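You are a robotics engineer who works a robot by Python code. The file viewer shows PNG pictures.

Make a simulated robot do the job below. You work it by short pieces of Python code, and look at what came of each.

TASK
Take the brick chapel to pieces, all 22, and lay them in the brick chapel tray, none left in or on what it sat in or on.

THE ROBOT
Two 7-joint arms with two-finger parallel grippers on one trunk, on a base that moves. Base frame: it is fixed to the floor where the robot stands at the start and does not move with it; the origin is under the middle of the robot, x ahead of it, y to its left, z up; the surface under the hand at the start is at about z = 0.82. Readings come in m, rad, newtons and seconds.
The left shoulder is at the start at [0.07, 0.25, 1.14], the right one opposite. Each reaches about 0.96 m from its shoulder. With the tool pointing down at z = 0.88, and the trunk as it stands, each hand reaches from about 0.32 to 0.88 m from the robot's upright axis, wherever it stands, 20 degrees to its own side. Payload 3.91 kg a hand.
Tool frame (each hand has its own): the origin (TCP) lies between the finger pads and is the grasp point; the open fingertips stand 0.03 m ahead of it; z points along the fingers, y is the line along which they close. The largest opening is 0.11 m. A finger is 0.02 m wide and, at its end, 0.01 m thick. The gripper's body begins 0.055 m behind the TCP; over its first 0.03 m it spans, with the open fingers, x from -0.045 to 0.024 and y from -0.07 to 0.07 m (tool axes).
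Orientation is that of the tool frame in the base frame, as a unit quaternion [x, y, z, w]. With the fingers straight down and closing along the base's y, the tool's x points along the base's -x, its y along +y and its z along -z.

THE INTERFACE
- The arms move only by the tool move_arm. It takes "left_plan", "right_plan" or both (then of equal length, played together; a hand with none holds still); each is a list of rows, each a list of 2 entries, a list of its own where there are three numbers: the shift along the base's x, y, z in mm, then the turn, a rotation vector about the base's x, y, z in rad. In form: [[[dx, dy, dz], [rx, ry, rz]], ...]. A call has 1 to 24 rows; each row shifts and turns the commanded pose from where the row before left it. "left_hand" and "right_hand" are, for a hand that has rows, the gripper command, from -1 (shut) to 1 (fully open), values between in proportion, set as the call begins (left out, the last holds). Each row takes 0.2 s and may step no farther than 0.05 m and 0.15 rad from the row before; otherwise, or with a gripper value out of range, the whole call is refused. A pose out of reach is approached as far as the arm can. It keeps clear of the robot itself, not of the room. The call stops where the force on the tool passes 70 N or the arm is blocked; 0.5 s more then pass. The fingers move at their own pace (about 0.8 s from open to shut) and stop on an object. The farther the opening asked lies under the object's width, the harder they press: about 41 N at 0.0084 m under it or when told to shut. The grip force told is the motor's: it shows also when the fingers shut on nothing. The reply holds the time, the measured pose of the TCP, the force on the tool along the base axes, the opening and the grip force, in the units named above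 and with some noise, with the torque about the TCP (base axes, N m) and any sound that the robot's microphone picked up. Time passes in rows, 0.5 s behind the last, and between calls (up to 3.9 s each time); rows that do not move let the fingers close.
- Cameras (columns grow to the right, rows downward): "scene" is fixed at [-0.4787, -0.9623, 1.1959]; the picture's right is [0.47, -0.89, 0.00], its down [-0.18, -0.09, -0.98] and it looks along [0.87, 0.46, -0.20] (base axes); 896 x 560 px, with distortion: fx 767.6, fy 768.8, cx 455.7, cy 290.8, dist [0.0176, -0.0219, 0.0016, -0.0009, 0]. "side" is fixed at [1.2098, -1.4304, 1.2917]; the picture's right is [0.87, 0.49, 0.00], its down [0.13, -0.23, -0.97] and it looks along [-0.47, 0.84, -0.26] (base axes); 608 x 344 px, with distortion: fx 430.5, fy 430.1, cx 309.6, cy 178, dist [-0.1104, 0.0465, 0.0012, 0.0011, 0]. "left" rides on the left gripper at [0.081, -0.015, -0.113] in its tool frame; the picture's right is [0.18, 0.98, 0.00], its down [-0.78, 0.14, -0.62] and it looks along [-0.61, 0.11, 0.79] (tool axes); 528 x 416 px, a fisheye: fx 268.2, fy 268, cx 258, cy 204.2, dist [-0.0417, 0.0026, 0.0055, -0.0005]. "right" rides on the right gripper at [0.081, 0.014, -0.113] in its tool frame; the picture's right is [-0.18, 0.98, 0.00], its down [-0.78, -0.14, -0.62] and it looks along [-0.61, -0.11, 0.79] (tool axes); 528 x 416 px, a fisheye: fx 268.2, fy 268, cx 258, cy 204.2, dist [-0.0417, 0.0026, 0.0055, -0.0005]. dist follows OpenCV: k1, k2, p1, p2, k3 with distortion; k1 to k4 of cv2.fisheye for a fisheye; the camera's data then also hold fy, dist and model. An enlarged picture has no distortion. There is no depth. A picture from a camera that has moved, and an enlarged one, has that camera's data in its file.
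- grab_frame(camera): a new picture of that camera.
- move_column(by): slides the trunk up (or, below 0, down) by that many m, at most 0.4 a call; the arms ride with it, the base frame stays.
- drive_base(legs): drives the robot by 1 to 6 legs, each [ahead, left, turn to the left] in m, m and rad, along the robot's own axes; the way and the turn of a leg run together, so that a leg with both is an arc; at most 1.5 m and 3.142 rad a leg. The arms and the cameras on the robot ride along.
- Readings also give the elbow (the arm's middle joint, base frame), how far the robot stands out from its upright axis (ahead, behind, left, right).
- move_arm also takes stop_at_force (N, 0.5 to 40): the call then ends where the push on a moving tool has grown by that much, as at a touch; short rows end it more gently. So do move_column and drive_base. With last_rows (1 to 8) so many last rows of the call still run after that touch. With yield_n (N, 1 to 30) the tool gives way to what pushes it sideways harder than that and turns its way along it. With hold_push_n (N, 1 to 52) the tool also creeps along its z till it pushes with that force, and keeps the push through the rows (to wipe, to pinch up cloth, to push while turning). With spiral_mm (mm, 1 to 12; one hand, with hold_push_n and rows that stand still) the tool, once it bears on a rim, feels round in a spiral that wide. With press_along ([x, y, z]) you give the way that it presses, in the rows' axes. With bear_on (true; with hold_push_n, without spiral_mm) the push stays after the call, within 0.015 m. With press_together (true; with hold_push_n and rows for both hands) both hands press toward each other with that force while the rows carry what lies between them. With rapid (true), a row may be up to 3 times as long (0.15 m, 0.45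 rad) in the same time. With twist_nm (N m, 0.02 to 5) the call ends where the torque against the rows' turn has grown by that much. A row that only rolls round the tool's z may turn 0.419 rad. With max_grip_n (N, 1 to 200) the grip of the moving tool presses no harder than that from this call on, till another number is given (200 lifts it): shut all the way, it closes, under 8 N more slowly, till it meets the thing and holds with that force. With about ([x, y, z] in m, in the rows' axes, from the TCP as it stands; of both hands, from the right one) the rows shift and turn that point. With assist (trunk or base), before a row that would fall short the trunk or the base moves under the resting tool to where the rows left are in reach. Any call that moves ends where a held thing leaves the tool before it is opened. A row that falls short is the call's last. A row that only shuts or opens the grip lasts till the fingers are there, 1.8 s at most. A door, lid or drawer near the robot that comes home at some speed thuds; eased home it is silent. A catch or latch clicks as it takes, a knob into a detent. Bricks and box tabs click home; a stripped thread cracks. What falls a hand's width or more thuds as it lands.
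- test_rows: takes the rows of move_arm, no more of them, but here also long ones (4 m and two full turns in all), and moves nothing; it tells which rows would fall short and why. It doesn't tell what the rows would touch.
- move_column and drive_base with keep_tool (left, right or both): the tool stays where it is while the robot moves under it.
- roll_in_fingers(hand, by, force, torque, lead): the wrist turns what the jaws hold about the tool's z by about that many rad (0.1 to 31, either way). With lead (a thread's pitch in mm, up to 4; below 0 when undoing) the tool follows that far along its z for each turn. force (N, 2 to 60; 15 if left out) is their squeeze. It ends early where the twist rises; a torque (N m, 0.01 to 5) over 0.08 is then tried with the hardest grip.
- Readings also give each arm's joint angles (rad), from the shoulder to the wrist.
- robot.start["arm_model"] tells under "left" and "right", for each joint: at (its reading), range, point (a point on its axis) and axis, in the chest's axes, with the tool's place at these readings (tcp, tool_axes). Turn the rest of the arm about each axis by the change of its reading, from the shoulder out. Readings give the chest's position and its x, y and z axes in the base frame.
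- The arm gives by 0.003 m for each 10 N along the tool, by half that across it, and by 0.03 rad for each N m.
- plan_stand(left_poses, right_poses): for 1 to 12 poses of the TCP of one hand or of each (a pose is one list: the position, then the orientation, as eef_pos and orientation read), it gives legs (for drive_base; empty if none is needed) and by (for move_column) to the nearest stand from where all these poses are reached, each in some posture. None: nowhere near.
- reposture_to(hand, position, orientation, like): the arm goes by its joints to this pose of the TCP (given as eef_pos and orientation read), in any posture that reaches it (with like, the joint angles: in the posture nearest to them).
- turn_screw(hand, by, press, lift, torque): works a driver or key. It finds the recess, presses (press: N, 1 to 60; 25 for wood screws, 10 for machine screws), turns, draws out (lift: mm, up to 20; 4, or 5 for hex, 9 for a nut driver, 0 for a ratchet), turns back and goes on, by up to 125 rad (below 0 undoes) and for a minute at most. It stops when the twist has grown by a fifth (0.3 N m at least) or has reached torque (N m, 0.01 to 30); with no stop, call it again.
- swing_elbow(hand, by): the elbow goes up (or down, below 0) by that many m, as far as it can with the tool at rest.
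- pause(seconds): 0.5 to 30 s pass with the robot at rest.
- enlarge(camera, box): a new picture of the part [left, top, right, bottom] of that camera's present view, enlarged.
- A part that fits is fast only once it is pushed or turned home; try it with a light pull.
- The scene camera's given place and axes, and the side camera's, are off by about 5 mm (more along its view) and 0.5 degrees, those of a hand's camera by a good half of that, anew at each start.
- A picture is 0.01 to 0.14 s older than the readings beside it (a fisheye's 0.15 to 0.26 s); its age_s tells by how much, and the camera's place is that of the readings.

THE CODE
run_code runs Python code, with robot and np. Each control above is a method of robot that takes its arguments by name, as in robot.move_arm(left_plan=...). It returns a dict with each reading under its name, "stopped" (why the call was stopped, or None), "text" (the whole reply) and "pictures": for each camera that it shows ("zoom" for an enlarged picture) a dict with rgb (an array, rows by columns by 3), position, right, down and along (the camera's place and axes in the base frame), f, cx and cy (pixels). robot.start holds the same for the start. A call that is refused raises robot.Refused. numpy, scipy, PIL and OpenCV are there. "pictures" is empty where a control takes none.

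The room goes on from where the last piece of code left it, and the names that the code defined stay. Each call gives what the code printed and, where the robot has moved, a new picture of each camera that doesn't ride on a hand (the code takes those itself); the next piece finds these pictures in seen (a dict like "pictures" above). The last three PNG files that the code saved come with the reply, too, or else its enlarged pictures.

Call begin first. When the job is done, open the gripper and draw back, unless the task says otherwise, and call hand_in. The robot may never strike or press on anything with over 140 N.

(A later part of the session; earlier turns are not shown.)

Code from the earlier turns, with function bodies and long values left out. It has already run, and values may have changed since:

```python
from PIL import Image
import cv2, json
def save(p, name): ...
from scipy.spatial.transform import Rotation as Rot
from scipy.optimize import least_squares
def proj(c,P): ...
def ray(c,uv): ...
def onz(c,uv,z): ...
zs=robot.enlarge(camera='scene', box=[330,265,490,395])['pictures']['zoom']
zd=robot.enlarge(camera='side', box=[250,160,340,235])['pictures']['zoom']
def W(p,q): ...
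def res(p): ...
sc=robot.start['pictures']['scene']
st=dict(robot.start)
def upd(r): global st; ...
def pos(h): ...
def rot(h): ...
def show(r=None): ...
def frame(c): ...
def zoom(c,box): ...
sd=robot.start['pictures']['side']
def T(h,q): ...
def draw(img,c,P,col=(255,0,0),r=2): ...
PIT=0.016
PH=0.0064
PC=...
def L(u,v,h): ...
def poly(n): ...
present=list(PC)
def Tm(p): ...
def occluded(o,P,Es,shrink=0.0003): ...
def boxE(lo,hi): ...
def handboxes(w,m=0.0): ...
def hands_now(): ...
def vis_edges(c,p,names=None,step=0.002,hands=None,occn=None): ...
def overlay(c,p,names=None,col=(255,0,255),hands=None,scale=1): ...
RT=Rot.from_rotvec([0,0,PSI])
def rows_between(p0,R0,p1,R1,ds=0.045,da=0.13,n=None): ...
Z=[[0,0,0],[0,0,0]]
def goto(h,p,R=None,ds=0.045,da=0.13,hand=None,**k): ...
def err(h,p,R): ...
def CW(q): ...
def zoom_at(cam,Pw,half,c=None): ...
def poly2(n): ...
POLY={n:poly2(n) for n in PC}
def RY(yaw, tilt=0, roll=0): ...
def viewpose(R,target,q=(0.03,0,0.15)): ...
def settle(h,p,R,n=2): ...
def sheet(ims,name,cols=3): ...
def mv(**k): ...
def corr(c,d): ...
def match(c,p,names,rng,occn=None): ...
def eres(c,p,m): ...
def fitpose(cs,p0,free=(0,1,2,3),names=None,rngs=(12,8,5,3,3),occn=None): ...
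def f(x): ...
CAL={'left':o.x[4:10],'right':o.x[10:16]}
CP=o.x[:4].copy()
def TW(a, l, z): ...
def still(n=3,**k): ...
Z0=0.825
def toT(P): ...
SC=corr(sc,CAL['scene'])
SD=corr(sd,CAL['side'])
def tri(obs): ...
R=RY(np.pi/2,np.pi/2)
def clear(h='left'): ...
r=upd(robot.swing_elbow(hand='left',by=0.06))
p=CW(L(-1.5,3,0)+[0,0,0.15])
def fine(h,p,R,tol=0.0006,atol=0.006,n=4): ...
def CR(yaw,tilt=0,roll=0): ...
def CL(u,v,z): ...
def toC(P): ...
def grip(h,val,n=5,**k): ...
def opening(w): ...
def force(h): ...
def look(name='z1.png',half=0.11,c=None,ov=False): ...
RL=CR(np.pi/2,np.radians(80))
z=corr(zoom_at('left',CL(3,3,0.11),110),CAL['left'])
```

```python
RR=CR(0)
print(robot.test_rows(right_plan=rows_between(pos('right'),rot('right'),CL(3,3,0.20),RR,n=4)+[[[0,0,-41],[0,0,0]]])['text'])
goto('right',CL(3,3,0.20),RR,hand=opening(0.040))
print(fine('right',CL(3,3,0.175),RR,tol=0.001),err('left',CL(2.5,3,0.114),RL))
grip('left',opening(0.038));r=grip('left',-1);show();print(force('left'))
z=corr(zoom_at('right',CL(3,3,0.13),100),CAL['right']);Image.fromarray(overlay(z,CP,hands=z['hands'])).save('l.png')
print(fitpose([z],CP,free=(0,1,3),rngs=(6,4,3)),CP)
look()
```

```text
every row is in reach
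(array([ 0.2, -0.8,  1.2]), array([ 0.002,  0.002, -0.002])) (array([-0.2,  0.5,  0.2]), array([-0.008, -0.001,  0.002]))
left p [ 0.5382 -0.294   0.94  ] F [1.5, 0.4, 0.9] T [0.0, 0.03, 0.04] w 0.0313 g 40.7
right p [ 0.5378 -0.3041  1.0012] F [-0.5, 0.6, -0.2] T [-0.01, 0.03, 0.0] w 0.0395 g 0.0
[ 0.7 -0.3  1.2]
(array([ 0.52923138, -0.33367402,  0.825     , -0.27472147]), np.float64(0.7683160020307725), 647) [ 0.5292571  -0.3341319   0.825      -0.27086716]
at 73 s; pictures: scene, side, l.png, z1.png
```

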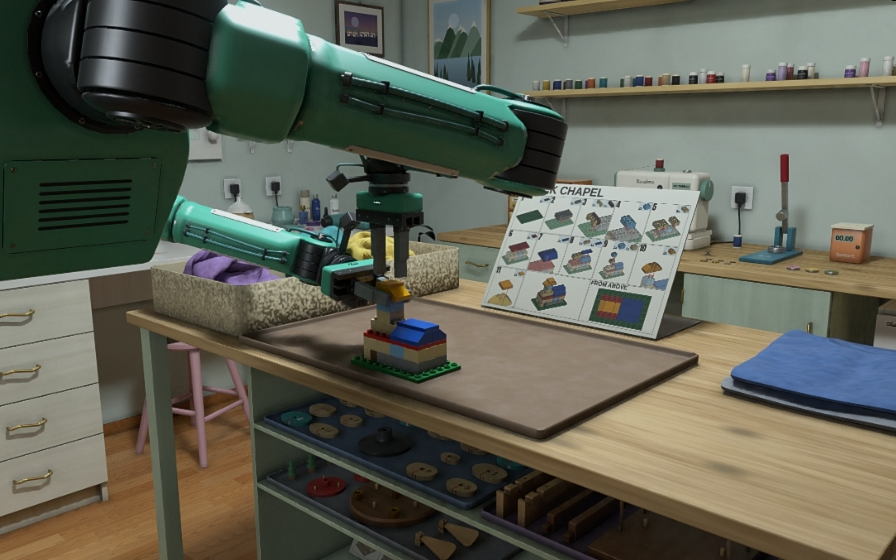

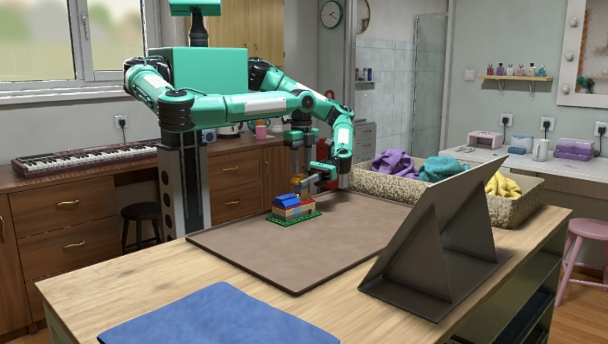

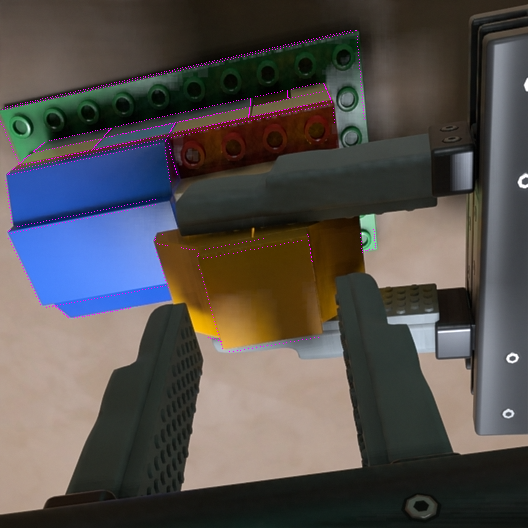

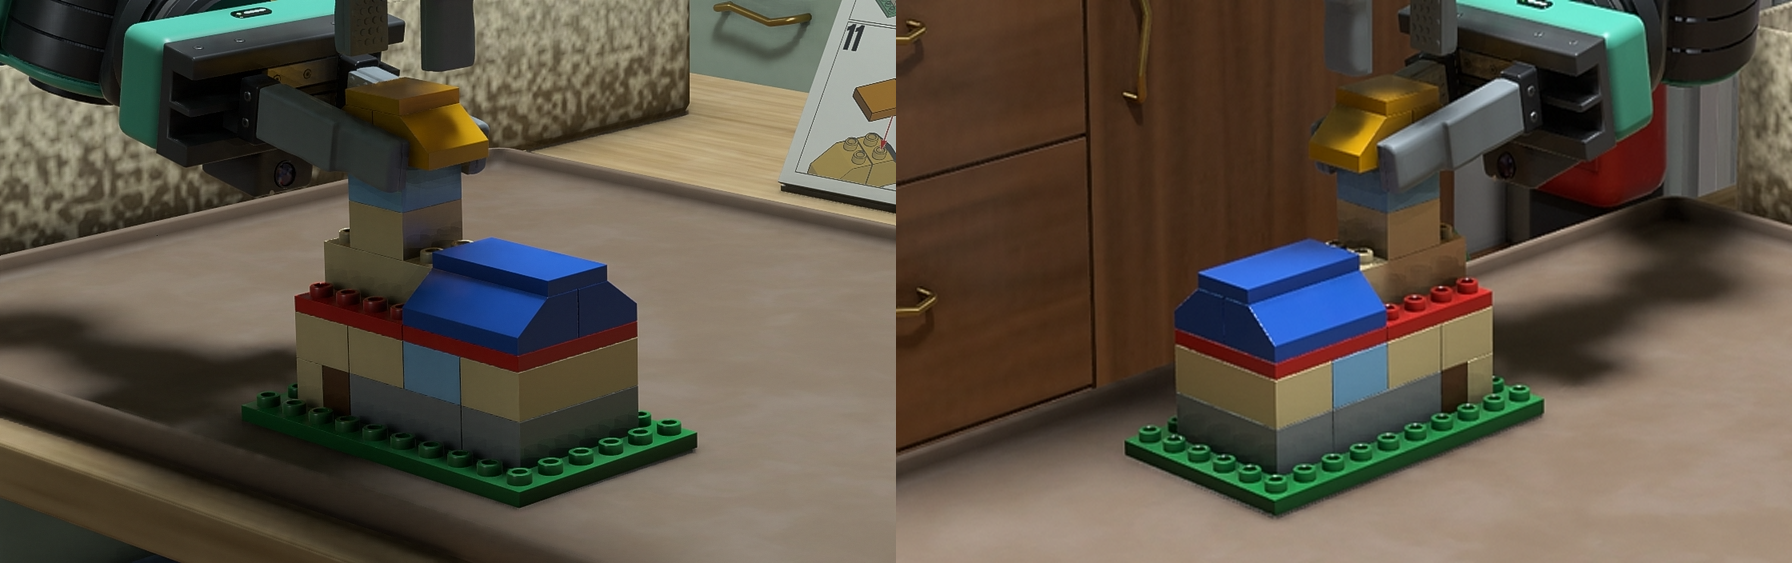

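```python
p=CL(3,3,0.1588)
goto('right',p+[0,0,0.002],RR,ds=0.004,stop_at_force=4);print(fine('right',p,RR))
grip('right',-1);show();print(force('right'),force('left'))
def step(h,d=(0,0,0),rv=(0,0,0),n=1,**k):
    r=mv(**{h+'_plan':[[list(map(float,np.array(d)/n)),list(map(float,np.array(rv)/n))]]*n+[Z,Z]},**k)
    o='left' if h=='right' else 'right'
    print(h[0],toC(pos(h)),'F',RT.inv().apply(st.get(h+'_mean force',st[h+'_contact_force'])).round(1),'T',RT.inv().apply(st[h+'_wrist_torque']).round(2),'w',st[h+'_grip_width'],'|',toC(pos(o)),'F',RT.inv().apply(st[o+'_contact_force']).round(1),'w',st[o+'_grip_width'])
    return r
for i in range(8):
    r=step('right',(0,0,1.5))
    if r['stopped']: break
look()
```

```text
(array([ 0.4, -0.4, -0.5]), array([ 0.002,  0.002, -0.002]))
left p [ 0.5383 -0.2939  0.9399] F [2.0, 0.4, 0.0] T [-0.07, 0.11, 0.04] w 0.0313 g 40.6
right p [ 0.5381 -0.3035  0.9836] F [-2.0, -2.0, 1.0] T [-0.03, 0.03, 0.0] w 0.0308 g 41.2
[-1.7 -1.8  0.1] [2.5 0.8 0.6]
r [  3.01   3.02 158.8 ] F [-1.  -0.7 -4.2] T [-0.05  0.07  0.01] w 0.0308 | [  2.43   2.87 115.  ] F [2.2 0.9 2.2] w 0.0313
r [  3.03   3.05 158.8 ] F [-1.6 -0.7 -6.8] T [-0.06  0.03  0.02] w 0.0308 | [  2.44   2.99 115.2 ] F [1.5 1.8 4.8] w 0.0313
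r [  3.06   3.04 159.2 ] F [-2.4 -0.2 -7.8] T [0.03 0.07 0.  ] w 0.0308 | [  2.55   3.06 116.7 ] F [ 2.1 -0.7  6. ] w 0.0313
>> ['heard: pop']
r [  3.05   3.06 162.5 ] F [-2.7 -1.3 -8.7] T [-0.05  0.11 -0.04] w 0.0308 | [  2.52   3.09 117.2 ] F [2.7 0.7 6.5] w 0.0313
r [  2.89   3.1  166.6 ] F [-0.2 -0.2 -0.2] T [-0.06 -0.02  0.  ] w 0.0308 | [  2.45   2.94 113.8 ] F [3.3 1.1 2.4] w 0.0313
r [  3.01   3.03 167.3 ] F [ 0.3  0.4 -0.3] T [ 0.02 -0.    0.02] w 0.0308 | [  2.45   2.94 113.8 ] F [0.9 1.9 2.1] w 0.0313
r [  3.03   3.02 170.  ] F [ 0.5 -0.4  0.1] T [ 0.   -0.01  0.05] w 0.0308 | [  2.45   2.94 113.8 ] F [2.1 1.7 2.9] w 0.0313
r [  2.99   3.   170.8 ] F [-0.1 -0.2 -0.1] T [0.03 0.01 0.  ] w 0.0308 | [  2.45   2.93 113.8 ] F [2.1 1.2 2.4] w 0.0313
at 85 s; pictures: scene, side, z1.png
```

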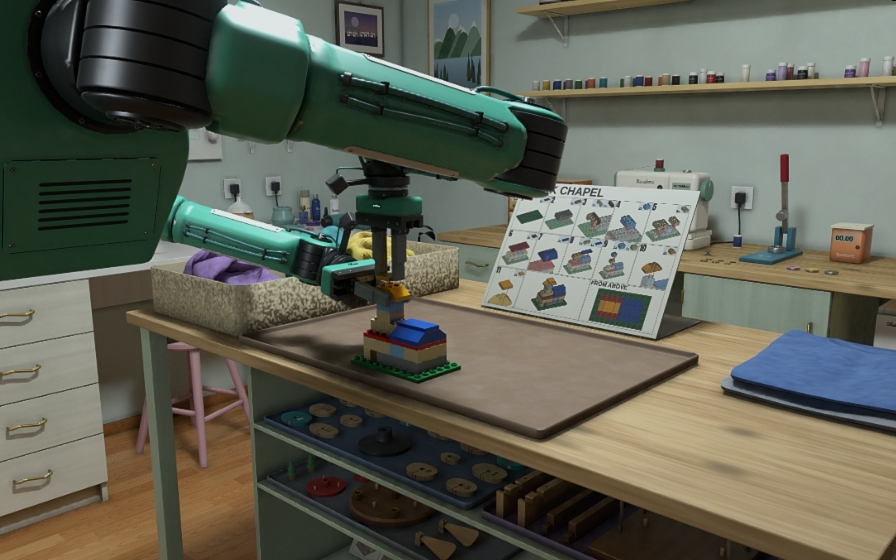

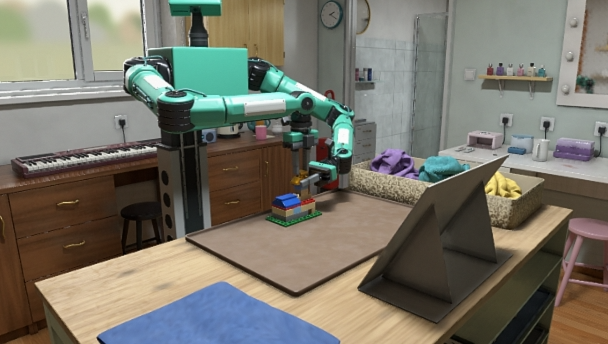

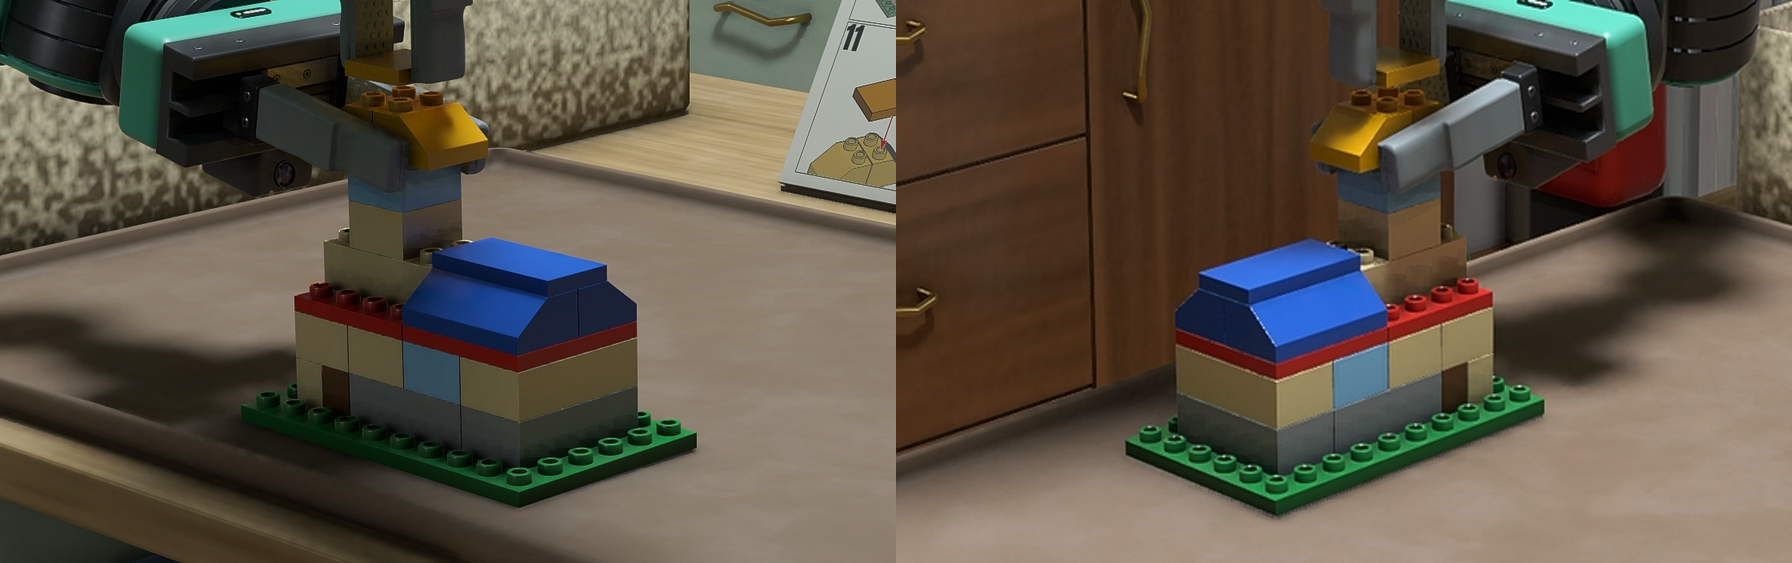

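```python
def reach(h,p,R,n=6):
    t=robot.test_rows(**{h+'_plan':rows_between(pos(h),rot(h),p,R,n=n)})['text']
    if 'every row' not in t: print(t);return False
    return True
LAID={}
def lay(h,name,a,l,R,ztcp,off=(0,0,0),zc=None,open_by=0.012,back=True):
    # ztcp: TCP height over the floor when the piece rests; off: TCP minus piece middle (table frame)
    zc=max(ztcp+0.05,toT(pos(h))[2]) if zc is None else zc
    a0,l0=a+off[0],l+off[1]
    assert reach(h,TW(a0,l0,zc),R)
    r=goto(h,TW(a0,l0,zc),R);assert not r['stopped']
    assert reach(h,TW(a0,l0,ztcp),R)
    r=goto(h,TW(a0,l0,ztcp+0.010),R,ds=0.035);assert not r['stopped']
    dz=(toT(pos(h))[2]-ztcp)*1000
    r=upd(robot.move_arm(**{h+'_plan':[[[0,0,-1],[0,0,0]]]*min(24,int(dz+7))},stop_at_force=3))
    print('touch',bool(r['stopped']),'z-exp mm',round((toT(pos(h))[2]-ztcp)*1000,1),'w',st[h+'_grip_width'])
    assert r['stopped'] and 'force' in r['stopped']
    w=st[h+'_grip_width'];grip(h,opening(w+open_by),n=3)
    LAID[name]=(a,l)
    if back: goto(h,pos(h)+[0,0,0.03],R,ds=0.015);goto(h,TW(a0,l0,zc),R)
goto('right',CL(3,3,0.20),RR)
present.remove('ytile')
print([ (a,l,reach('right',TW(a,l,0.03),RY(0))) for a,l in[(0.25,-0.28),(0.25,0.0),(0.22,0.14)]])
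lay('right','ytile',0.24,-0.28,RY(0),0.0305)
save(frame('right'),'r.png')
```

```text
right hand would fall short: row 6 (row 6: joint 7 at its end (1 is at the shoulder); short by 0.023 m and 0.0 rad; the last pose is in reach with the trunk moved by -0.05 m; with assist the robot looks for a place from which the rows are in reach)
right hand would fall short: row 5, 6 (row 5: joint 4 at its end (1 is at the shoulder); short by 0.008 m and 0.0 rad; no clear posture reaches the last pose from here; it does with the base 0.1 m ahead and 0.0 to the left and the trunk moved by -0.15; with assist the robot looks for a place from which the rows are in reach)
right hand would fall short: row 5, 6 (row 5: joint 2 at its end (1 is at the shoulder); short by 0.036 m and 0.0 rad; no clear posture reaches the last pose from here; it does with the base 0.141 m ahead and 0.141 to the left; with assist the robot looks for a place from which the rows are in reach)
[(0.25, -0.28, False), (0.25, 0.0, False), (0.22, 0.14, False)]
right hand would fall short: row 6 (row 6: joint 7 at its end (1 is at the shoulder); short by 0.029 m and 0.0 rad; the last pose is in reach with the trunk moved by -0.05 m; with assist the robot looks for a place from which the rows are in reach)
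Traceback (most recent call last):
  File "code19", line 25, in <module>
    lay('right','ytile',0.24,-0.28,RY(0),0.0305)
    ~~~^^^^^^^^^^^^^^^^^^^^^^^^^^^^^^^^^^^^^^^^^
  File "code19", line 13, in lay
    assert reach(h,TW(a0,l0,ztcp),R)
           ~~~~~^^^^^^^^^^^^^^^^^^^^
AssertionError
at 88 s; pictures: scene, side
```

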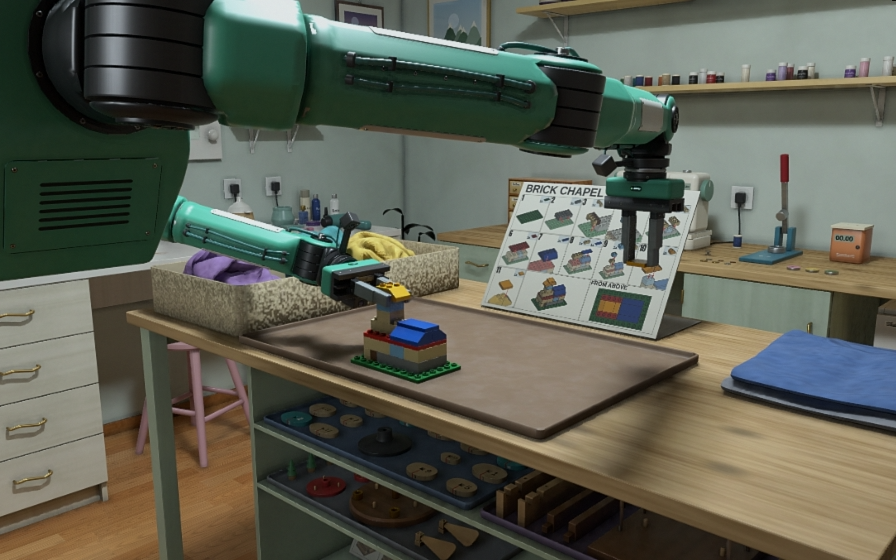

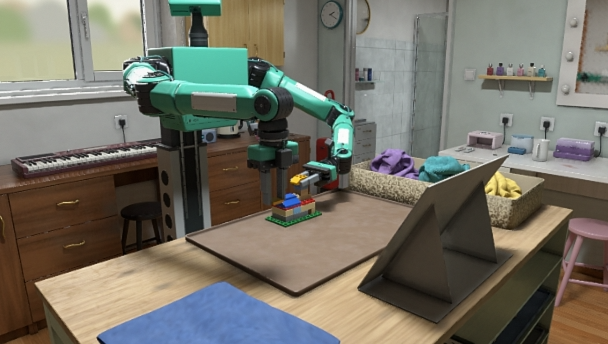

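```python
goto('right',TW(0.19,-0.28,0.2),RY(0))
lay('right','ytile',0.19,-0.28,RY(0),0.0305)
grip('left',opening(0.06));goto('left',CL(-2.5,3,0.125),RL,ds=0.02);goto('left',CL(-4,3,0.17),RL)
goto('right',TW(0.0,-0.2,0.2),RY(0))
r=upd(robot.drive_base(legs=[[0.06,0,0]],keep_tool='both'));print(r['stopped'],st['robot x, y, heading'],clear(),clear('right'))
print([ (a,l,reach('right',TW(a,l,0.03),RY(0))) for a,l in[(0.25,-0.2),(0.25,-0.05),(0.19,0.05)]])
def refit(h,c=None,half=90,names=None,free=(0,1,3),rngs=(10,7,5,3),name='l.png',apply=True):
    global CP
    z=corr(zoom_at(h,CL(5,3,0.03) if c is None else c,half),CAL[h])
    p,e,n=fitpose([z],CP,free=free,names=names,rngs=rngs,occn=present)
    print('refit',h,np.round((p-CP)*1000,1),round(e,2),n)
    if name: Image.fromarray(overlay(z,p,hands=z['hands'])).save(name)
    if apply: CP=p
    return z
goto('right',CL(4,3,0.21),CR(-np.pi/2,0.2));z=refit('right')
```

```text
touch True z-exp mm 0.8 w 0.0308
None [0.0342, -0.1976, -0.261] ('elbow', array([-0.256,  0.581,  0.312]), 'wrist', array([0.004, 0.332, 0.202]), 'basket', np.float64(0.097)) ('elbow', array([-0.17 , -0.531,  0.38 ]), 'wrist', array([ 0.002, -0.2  ,  0.392]), 'basket', np.float64(0.627))
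[(0.25, -0.2, True), (0.25, -0.05, True), (0.19, 0.05, True)]
refit right [-0.5 -0.7  0.  -0.6] 0.6 793
at 110 s; pictures: scene, side, l.png
```

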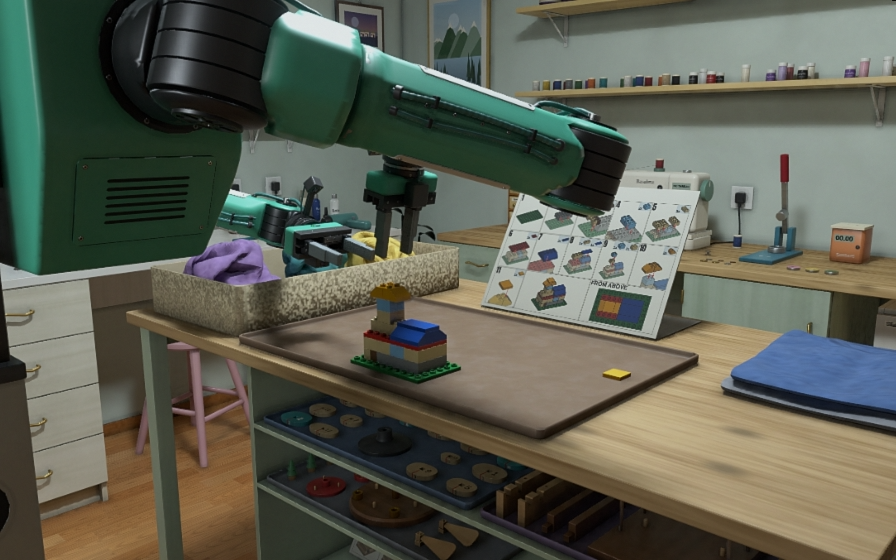

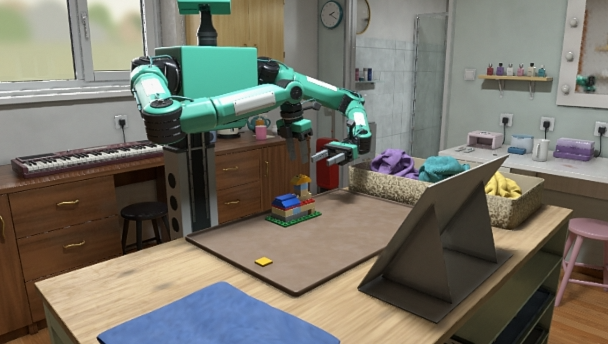

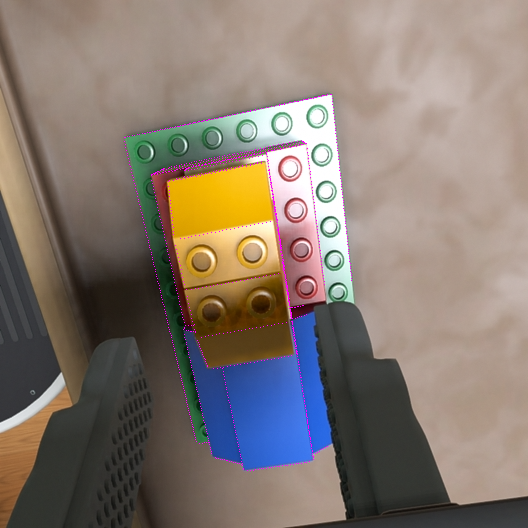

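```python
def boxpts(a,b,s=0.004):
    g=[np.linspace(a[i],b[i],max(2,int(np.ceil((b[i]-a[i])/s))+1)) for i in range(3)]
    P=np.stack(np.meshgrid(*g,indexing='ij'),-1).reshape(-1,3)
    return P[(np.isclose(P,a)|np.isclose(P,b)).any(1)]
BN=['tip+','tip-','fin+','fin-','body','box','wrist','cam']
def hpts(p,R,w): return [p+R.apply(boxpts(a,b,0.002 if i<4 else 0.006)) for i,(a,b) in enumerate(handboxes(w))]
def hh(A,B):
    best=[]
    for i,P in enumerate(hpts(*A)):
        Q=B[1].inv().apply(P-B[0])
        for j,(a,b) in enumerate(handboxes(B[2])):
            best.append((round(1000*float(np.linalg.norm(np.maximum(np.maximum(a-Q,Q-b),0),axis=1).min()),1),BN[i],BN[j]))
    return sorted(best)[:4]
def studs(names):
    S=[]
    for n in names:
        u0,u1,v0,v1,h0,h1=PC[n]
        if 'tile' in n: continue
        for u in range(u0,u1):
            for v in range(v0,v1):
                q=L(u+.5,v+.5,h1);E=POLY[n][1]
                if (E[:,:3]@(q-[0,0,0.0005])+E[:,3]).max()>0: continue
                if any((POLY[m][1][:,:3]@(q+[0,0,0.002])+POLY[m][1][:,3]).max()<0 for m in names): continue
                S.append(q)
    return np.array(S)
def hc(A,names=None):
    names=names or present;t,R=Tm(CP);best=[];S=studs(names)
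    for i,P in enumerate(hpts(*A)):
        Q=R.inv().apply(P-t);best.append((round(1000*float(Q[:,2].min()),1),BN[i],'floor'))
        for n in names:
            E=POLY[n][1];best.append((round(1000*float((Q@E[:,:3].T+E[:,3]).max(1).min()),1),BN[i],n))
        d=Q[:,None,:]-S[None];dd=np.maximum(np.hypot(d[...,0],d[...,1])-0.0048,np.maximum(d[...,2]-0.0036,-d[...,2]))
        best.append((round(1000*float(dd.min()),1),BN[i],'stud'))
    return [b for b in sorted(best) if b[1] not in('tip-','fin-') or True][:8]
A=(CL(2.5,3,0.092),CR(np.pi/2,np.radians(80)),0.032)
print(hc((A[0],A[1],0.05)))
for u in(3.8,2.2):
    for tl in(0,0.3):
        R=CR(-np.pi/2,tl);tip=CL(u,3,0.112+0.01*np.sin(tl));B=(tip-R.apply([0,0,0.03]),R,0.044)
        print(u,tl,hh(A,B))
```

```text
[(9.0, 'fin+', 'lb22'), (9.0, 'fin+', 'tan22'), (9.0, 'fin+', 'ysA'), (9.0, 'fin+', 'ysB'), (9.0, 'fin-', 'lb22'), (9.0, 'fin-', 'tan22'), (9.0, 'fin-', 'ysA'), (9.0, 'fin-', 'ysB')]
3.8 0 [(11.6, 'tip+', 'tip-'), (11.6, 'tip-', 'tip+'), (12.8, 'fin+', 'tip-'), (12.8, 'fin-', 'tip+')]
3.8 0.3 [(15.0, 'tip+', 'tip-'), (15.0, 'tip-', 'tip+'), (17.7, 'fin+', 'tip-'), (17.7, 'fin-', 'tip+')]
2.2 0 [(6.1, 'fin+', 'tip-'), (6.1, 'fin-', 'tip+'), (10.2, 'tip+', 'tip-'), (10.2, 'tip-', 'tip+')]
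2.2 0.3 [(9.6, 'fin+', 'tip-'), (9.6, 'fin-', 'tip+'), (10.6, 'tip+', 'tip-'), (10.6, 'tip-', 'tip+')]
at 110 s; pictures: none, as the robot has not moved
```

```python
def hold(h,p,R,w,back=0.05,extra=0.016,close=True):
    pre=p-R.apply([0,0,back])
    assert reach(h,pre,R)
    r=goto(h,pre,R,hand=opening(w+extra));assert not r['stopped']
    fine(h,pre,R,tol=0.0015,n=2)
    r=goto(h,p,R,ds=0.01,stop_at_force=5);assert not r['stopped']
    print('hold',fine(h,p,R),clear(h))
    if close: shut(h,w)
def shut(h,w):
    grip(h,-1,n=4);print(h,'w',st[h+'_grip_width'],'g',st[h+'_gripper_force'],'F',RT.inv().apply(st[h+'_mean force']).round(1))
def tcp_from_tip(u,v,zlow,R):
    # zlow: height of the fingertips' lowest corner
    return CL(u,v,zlow+0.01*abs(R.apply([1,0,0])[2]))-R.apply([0,0,0.03])
def over(h,p,R,w,up=0.035,extra=0.012):
    q=p+[0,0,up];assert reach(h,q,R)
    if pos(h)[2]<q[2]-0.005: goto(h,np.r_[pos(h)[:2],q[2]])
    if pos(h)[2]>q[2]+0.02 and np.linalg.norm((pos(h)-q)[:2])>0.03:
        r=goto(h,np.r_[q[:2],pos(h)[2]],R,hand=opening(w+extra));assert not r['stopped']
    r=goto(h,q,R,hand=opening(w+extra));assert not r['stopped'];fine(h,q,R,tol=0.0012,n=2)
def down(h,p,R):
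    r=goto(h,p+[0,0,0.001],R,ds=0.006,stop_at_force=4);assert not r['stopped']
    print('down',fine(h,p,R))
def pull(h,dz=2.0,n=12,fmax=45,both=0):
    o='left' if h=='right' else 'right';peak=0;z0=pos(h)[2]-pos(o)[2]
    for i in range(n):
        k={o+'_plan':[[[0,0,-both],[0,0,0]],Z,Z]} if both else {}
        r=step(h,(0,0,dz),**k);F=-st[h+'_mean force'][2];peak=max(peak,F)
        if r['stopped'] or F>fmax: return False
        if F<1.5 and (peak>2.5 or 'pop' in r['text'] or pos(h)[2]-pos(o)[2]-z0>0.008): return True
    return False
RL=CR(np.pi/2,np.radians(80));RR=CR(-np.pi/2)
hold('left',CL(2.5,3,0.092),RL,0.032,back=0.06,extra=0.024)
p=tcp_from_tip(3.85,3,0.112,RR);over('right',p,RR,0.032);down('right',p,RR);shut('right',0.032)
print(pull('right',1.5));look()
```

```text
hold (array([-0.6, -0.1,  0.5]), array([ 0.003, -0.001, -0.   ])) ('elbow', array([-0.213,  0.506,  0.243]), 'wrist', array([0.001, 0.226, 0.126]), 'basket', np.float64(0.067))
left w 0.0311 g 41.3 F [0.4 0.1 0.2]
down (array([-0.5, -0.5,  0.5]), array([ 0.006, -0.001,  0.003]))
right w 0.0305 g 41.0 F [-2.   0.1  0.3]
r [  3.84   3.05 145.2 ] F [-3.4 -0.3 -1.9] T [0.02 0.01 0.05] w 0.0305 | [ 2.54  2.97 92.3 ] F [3.2 0.5 0. ] w 0.0311
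r [  3.88   2.99 145.3 ] F [-2.8  0.7 -4.4] T [-0.01  0.07 -0.03] w 0.0305 | [ 2.52  2.96 92.5 ] F [ 2.4 -0.7  1.7] w 0.0311
>> ['heard: pop']
r [  3.88   2.93 145.4 ] F [-3.  -0.3 -4.5] T [-0.05  0.08  0.  ] w 0.0305 | [ 2.49  2.96 92.3 ] F [ 2.9 -0.3  2.6] w 0.0311
r [  3.77   2.98 150.6 ] F [-0.   0.3 -0. ] T [ 0.02 -0.06  0.01] w 0.0305 | [ 2.51  2.98 92.4 ] F [1.4 0.5 1.2] w 0.0311
True
at 130 s; pictures: scene, side, z1.png
```

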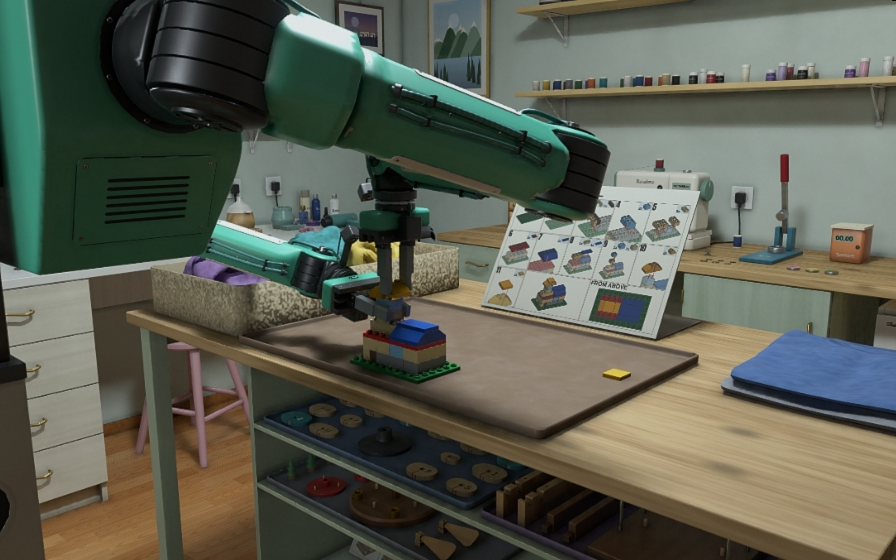

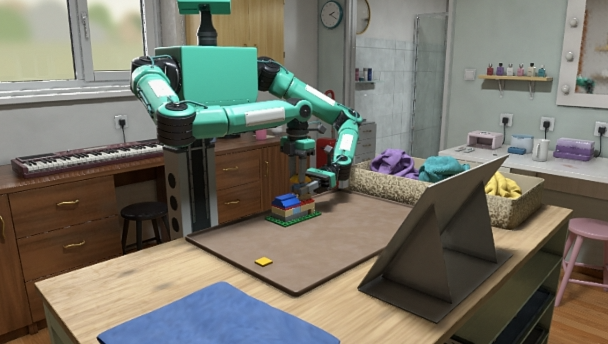

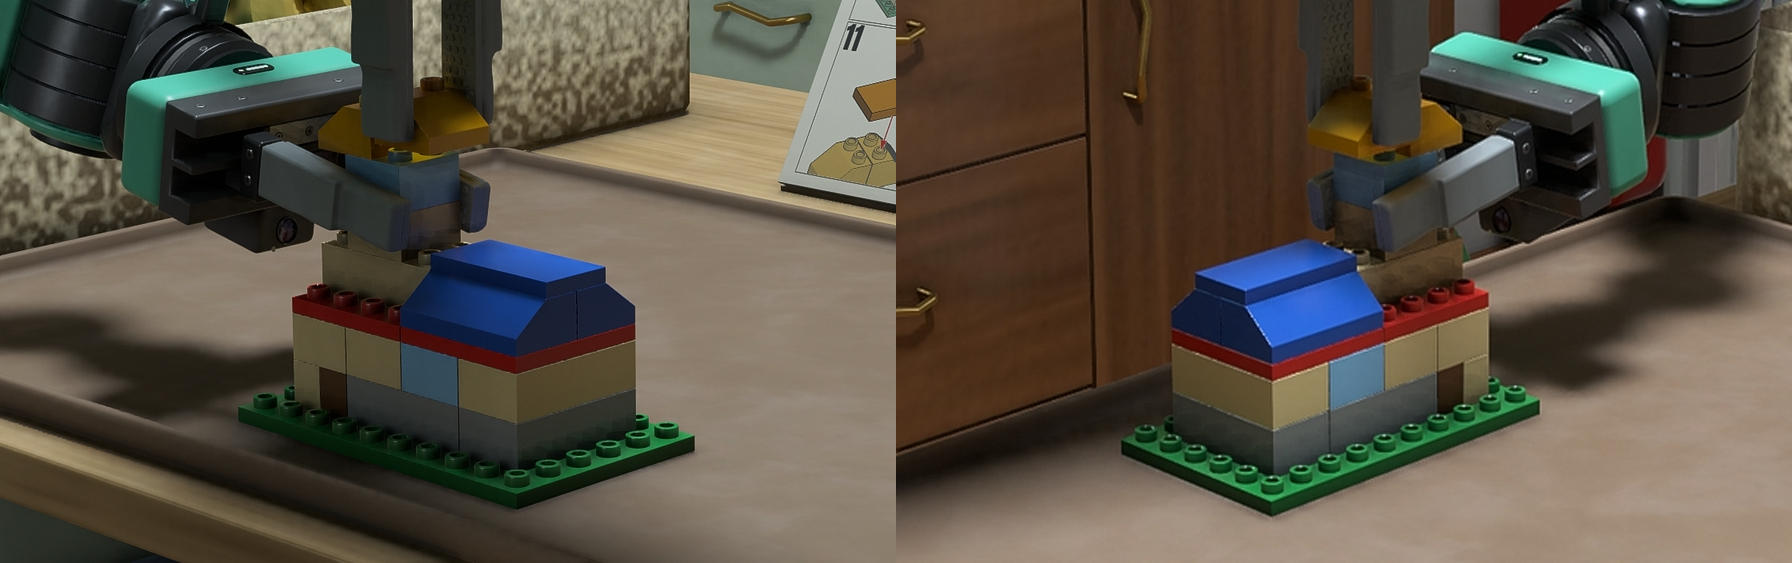

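```python
def carry(h,name,a,l,yaw,zc=0.2,tilt=0):
    zt=toC(GP[h])[2]/1000-PC[name][4]*PH
    r=goto(h,pos(h)+[0,0,0.02],ds=0.01);assert not r['stopped']
    if name in present: present.remove(name)
    q=pos(h).copy();q[2]=max(q[2],Z0+zc);goto(h,q)
    lay(h,name,a,l,RY(yaw,tilt),zt)
GP={'right':p}
carry('right','ysB',0.255,-0.27,-np.pi/2)
goto('right',CL(3,3,0.2),RR);z=refit('right',c=CL(3,3,0.08))
RR=CR(-np.pi/2);p=tcp_from_tip(2.15,3,0.113,RR);over('right',p,RR,0.032);down('right',p,RR);shut('right',0.032);GP['right']=p
ok=pull('right',2);print(ok);look()
```

```text
touch True z-exp mm 2.1 w 0.0306
refit right [-2.3  1.3  0.   2.7] 0.46 444
down (array([ 1.3, -0.4,  0.1]), array([ 0.002,  0.004, -0.001]))
right w 0.0308 g 41.1 F [ 1.5 -0.5 -0.1]
r [  2.22   3.02 144.6 ] F [ 3.   0.3 -3.3] T [ 0.04 -0.1   0.07] w 0.0308 | [ 2.57  3.02 92.9 ] F [-3.5  0.6  1.6] w 0.0311
>> ['heard: pop']
r [  2.15   2.97 145.5 ] F [ 1.  -0.1 -4.5] T [ 0.02 -0.06  0.01] w 0.0308 | [ 2.52  3.1  93.  ] F [-1.5  0.4  2.3] w 0.0311
r [  2.1    3.13 152.1 ] F [0. 0. 0.] T [ 0.03 -0.01 -0.01] w 0.0308 | [ 2.54  3.11 90.8 ] F [ 0.6 -0.3 -0.4] w 0.0311
True
at 154 s; pictures: scene, side, l.png, z1.png
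```

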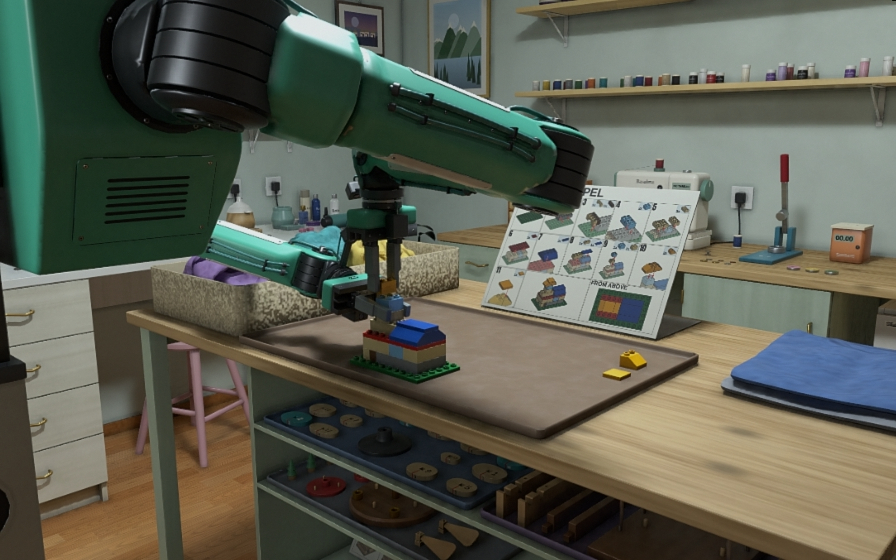

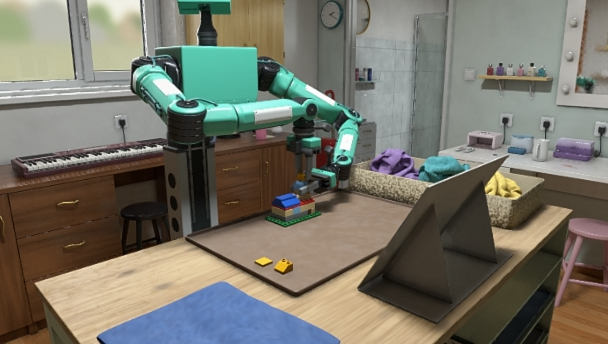

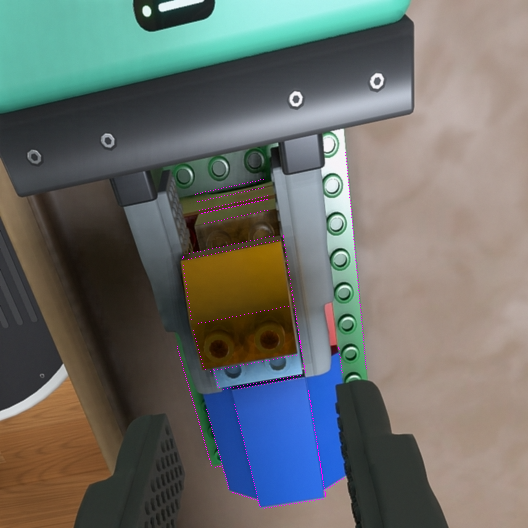

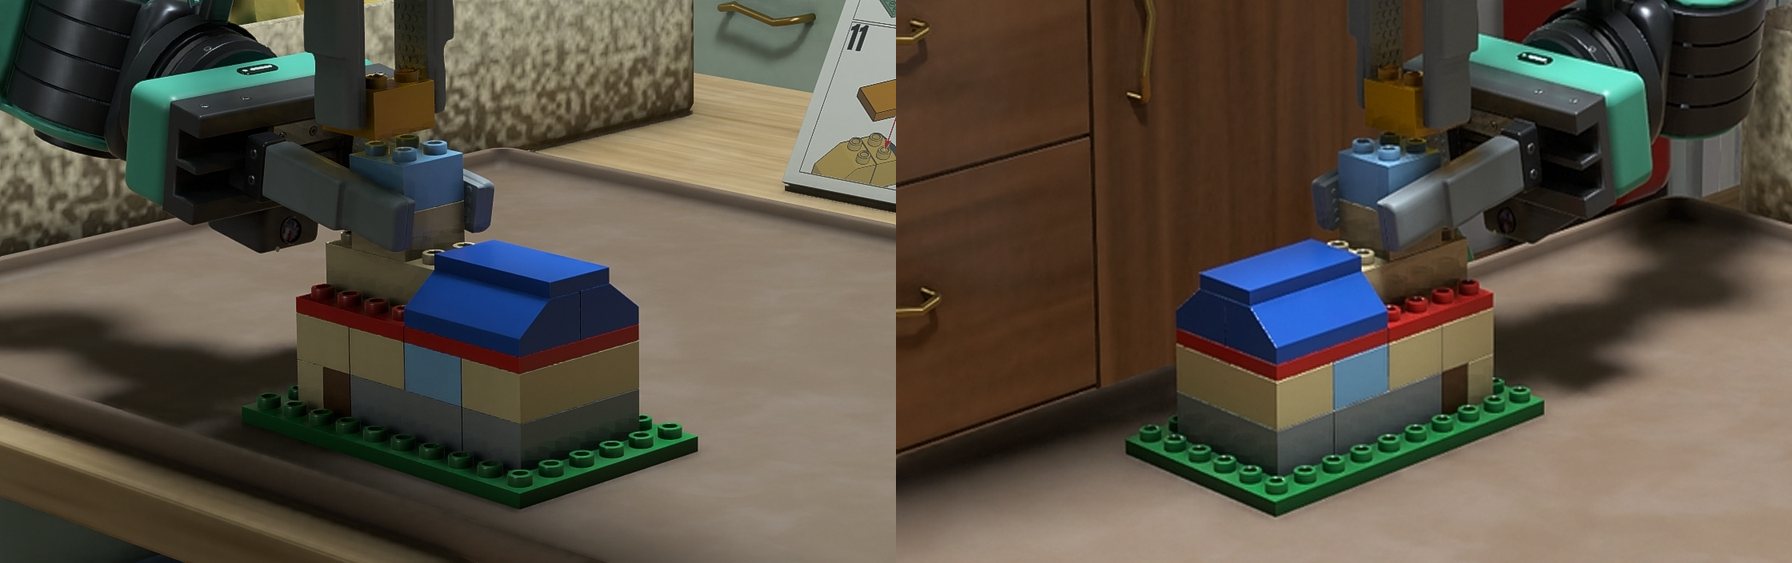

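```python
carry('right','ysA',0.255,-0.195,-np.pi/2)
grip('left',opening(0.054),n=3)
r=upd(robot.swing_elbow(hand='left',by=0.04));print(clear(),st['left_joint angles'])
goto('right',CL(3,3,0.2),RR);z=refit('right',c=CL(3,3,0.08))
RL=CR(np.pi/2,np.radians(80));RR=CR(-np.pi/2);pl=CL(2.4,3,0.074);p=tcp_from_tip(3,3,0.094,RR)
print(hc((pl,RL,0.054)),hh((pl,RL,0.032),(p,RR,0.044)))
r=goto('left',pl,RL,ds=0.006,stop_at_force=5);assert not r['stopped'];print(fine('left',pl,RL),clear());shut('left',0.032)
over('right',p,RR,0.032);down('right',p,RR);shut('right',0.032);GP['right']=p
ok=pull('right',2);print(ok);look()
```

```text
touch True z-exp mm 0.5 w 0.0308
('elbow', array([-0.19 ,  0.508,  0.276]), 'wrist', array([0.001, 0.225, 0.124]), 'basket', np.float64(0.076)) [1.011, 0.744, -1.649, 1.681, -0.168, 0.552, -2.051]
refit right [-0.1 -2.3  0.  -1.8] 0.38 464
[(4.1, 'tip+', 'stud'), (4.1, 'tip-', 'stud'), (7.7, 'tip+', 'redA'), (7.7, 'tip-', 'redA'), (8.4, 'fin+', 'stud'), (8.4, 'fin-', 'stud'), (11.0, 'fin+', 'lb22'), (11.0, 'fin+', 'tan22')] [(8.6, 'fin+', 'tip-'), (8.6, 'fin-', 'tip+'), (10.2, 'tip+', 'tip-'), (10.2, 'tip-', 'tip+')]
(array([0.1, 0.2, 0.3]), array([-0.002, -0.001, -0.003])) ('elbow', array([-0.193,  0.504,  0.267]), 'wrist', array([-0.001,  0.227,  0.107]), 'basket', np.float64(0.064))
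left w 0.0312 g 41.2 F [-0.3 -0.1  2.2]
down (array([-0.4,  0. , -1.1]), array([ 0.001, -0.004,  0.002]))
right w 0.0306 g 40.8 F [-0.7 -0.  -0.1]
r [  2.96   2.97 123.4 ] F [-0.5  0.1 -4.6] T [-0.04 -0.01 -0.01] w 0.0306 | [ 2.38  3.01 75.2 ] F [1.2 0.1 4.1] w 0.0312
r [  3.04   3.07 124.3 ] F [-0.2  0.3 -6.6] T [-0.04  0.02  0.03] w 0.0306 | [ 2.39  2.98 75.9 ] F [ 0.8 -0.4  6.4] w 0.0312
>> ['heard: pop']
r [  3.05   2.99 124.7 ] F [-0.1 -1.1 -9.3] T [-0.06  0.02 -0.03] w 0.0306 | [ 2.36  3.11 76.9 ] F [-0.3  1.7  6.9] w 0.0312
r [  3.     3.09 130.4 ] F [ 0.1 -0.2  0.4] T [-0.    0.01 -0.01] w 0.0306 | [ 2.39  3.12 74.3 ] F [ 2.2 -0.1  4.2] w 0.0312
True
at 184 s; pictures: scene, side, l.png, z1.png
```

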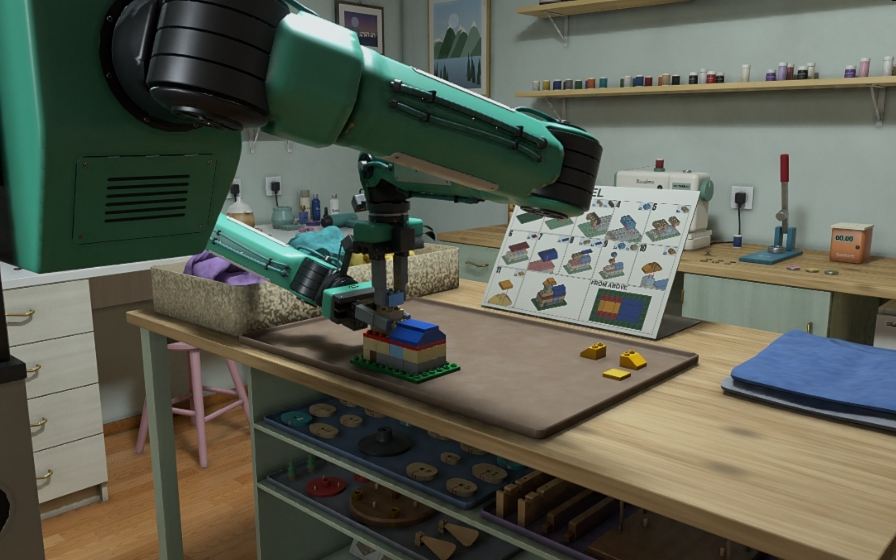

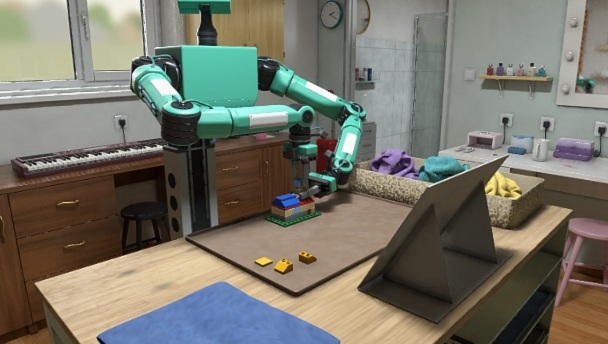

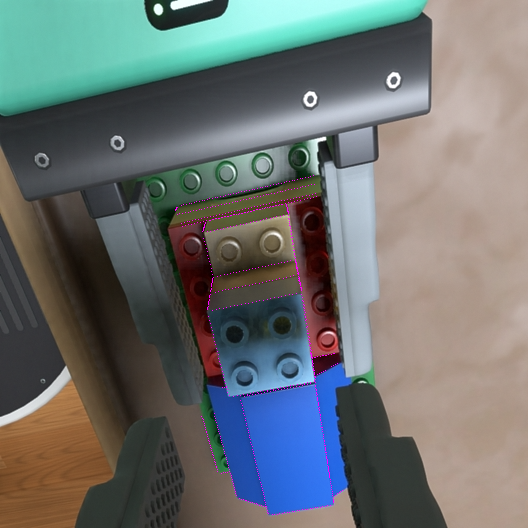

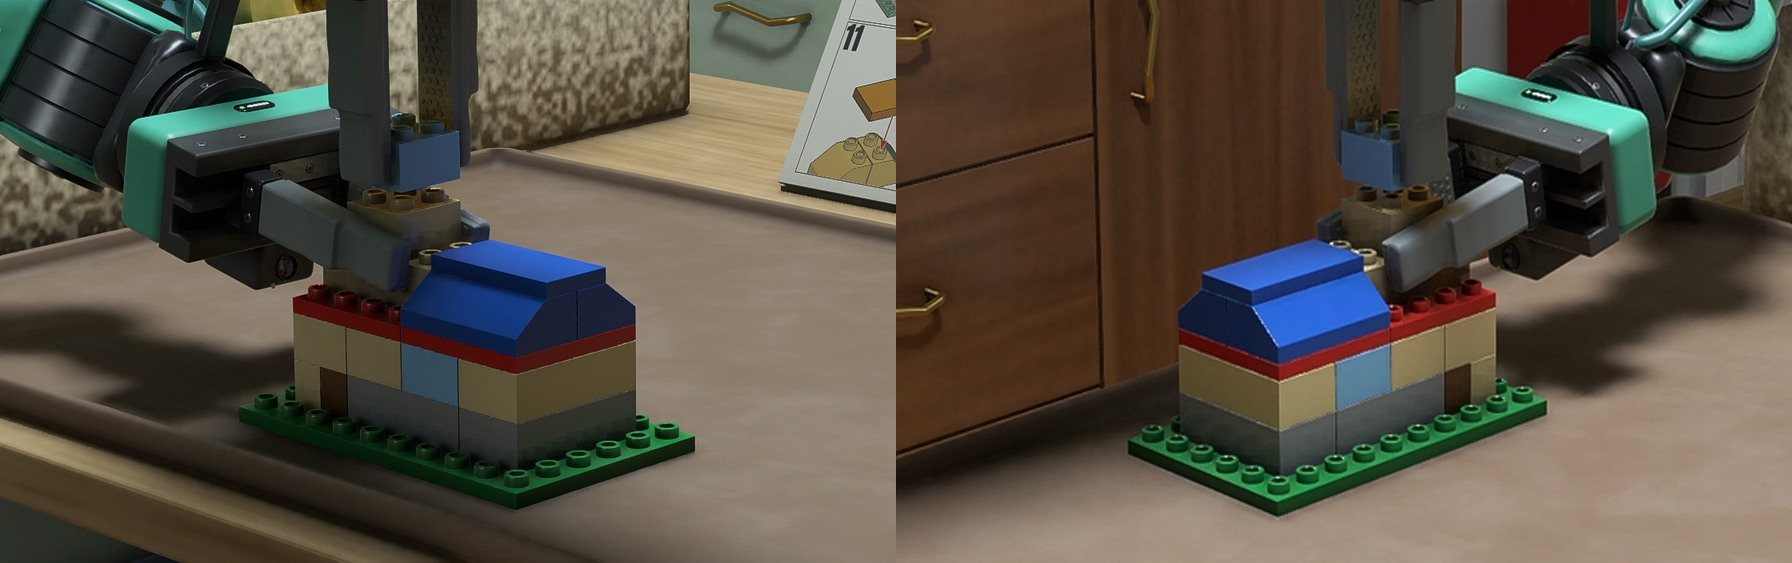

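```python
carry('right','lb22',0.255,-0.12,-np.pi/2)
for tl in(65,72):
  RL=CR(np.pi/2,np.radians(tl));pl=CL(2.2,3,0.040)
  print(tl,hc((pl,RL,0.084))[:4])
  for tr in(0,0.25,0.4):
    RR=CR(-np.pi/2,tr);p=tcp_from_tip(3,3,0.0565,RR)
    print('  ',tr,hh((pl,RL,0.064),(p,RR,0.044)),hh((pl,RL,0.064),(p,RR,0.044))[0])
def hhbig(A,B):
    best=[]
    for i,P in enumerate(hpts(*A)):
        Q=B[1].inv().apply(P-B[0])
        for j,(a,b) in enumerate(handboxes(B[2])):
            if i>=4 or j>=4: best.append((round(1000*float(np.linalg.norm(np.maximum(np.maximum(a-Q,Q-b),0),axis=1).min()),1),BN[i],BN[j]))
    return sorted(best)[:3]
for tl in(65,72):
  for tr in(0,0.25,0.4):
    RL=CR(np.pi/2,np.radians(tl));RR=CR(-np.pi/2,tr);print(tl,tr,hhbig((pl,RL,0.064),(tcp_from_tip(3,3,0.0565,RR),RR,0.044)))
```

```text
touch True z-exp mm -1.4 w 0.0306
65 [(8.3, 'tip+', 'stud'), (8.3, 'tip-', 'stud'), (10.0, 'fin+', 'arch'), (10.0, 'fin+', 'brown')]
   0 [(0.0, 'cam', 'cam'), (5.2, 'fin+', 'tip-'), (5.2, 'fin-', 'tip+'), (7.4, 'tip+', 'tip-')] (0.0, 'cam', 'cam')
   0.25 [(9.8, 'fin+', 'tip-'), (9.8, 'fin-', 'tip+'), (11.7, 'tip+', 'tip-'), (11.7, 'tip-', 'tip+')] (9.8, 'fin+', 'tip-')
   0.4 [(12.6, 'fin+', 'tip-'), (12.6, 'fin-', 'tip+'), (13.8, 'tip+', 'tip-'), (13.8, 'tip-', 'tip+')] (12.6, 'fin+', 'tip-')
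72 [(10.0, 'fin+', 'arch'), (10.0, 'fin+', 'brown'), (10.0, 'fin+', 'redA'), (10.0, 'fin+', 'tanA')]
   0 [(5.6, 'fin+', 'tip-'), (5.6, 'fin-', 'tip+'), (7.0, 'tip+', 'tip-'), (7.0, 'tip-', 'tip+')] (5.6, 'fin+', 'tip-')
   0.25 [(10.4, 'fin+', 'tip-'), (10.4, 'fin-', 'tip+'), (11.6, 'tip+', 'tip-'), (11.6, 'tip-', 'tip+')] (10.4, 'fin+', 'tip-')
   0.4 [(12.5, 'tip+', 'tip-'), (12.5, 'tip-', 'tip+'), (12.8, 'fin+', 'tip-'), (12.8, 'fin-', 'tip+')] (12.5, 'tip+', 'tip-')
65 0 [(0.0, 'cam', 'cam'), (34.9, 'cam', 'wrist'), (39.6, 'cam', 'body')]
65 0.25 [(30.9, 'cam', 'cam'), (47.3, 'body', 'tip+'), (47.3, 'body', 'tip-')]
65 0.4 [(47.9, 'body', 'tip+'), (47.9, 'body', 'tip-'), (50.0, 'cam', 'cam')]
72 0 [(10.6, 'cam', 'cam'), (47.2, 'body', 'fin+'), (47.2, 'body', 'fin-')]
72 0.25 [(45.0, 'cam', 'cam'), (51.1, 'body', 'tip+'), (51.1, 'body', 'tip-')]
72 0.4 [(50.9, 'body', 'tip+'), (50.9, 'body', 'tip-'), (60.5, 'body', 'fin+')]
at 197 s; pictures: scene, side
```

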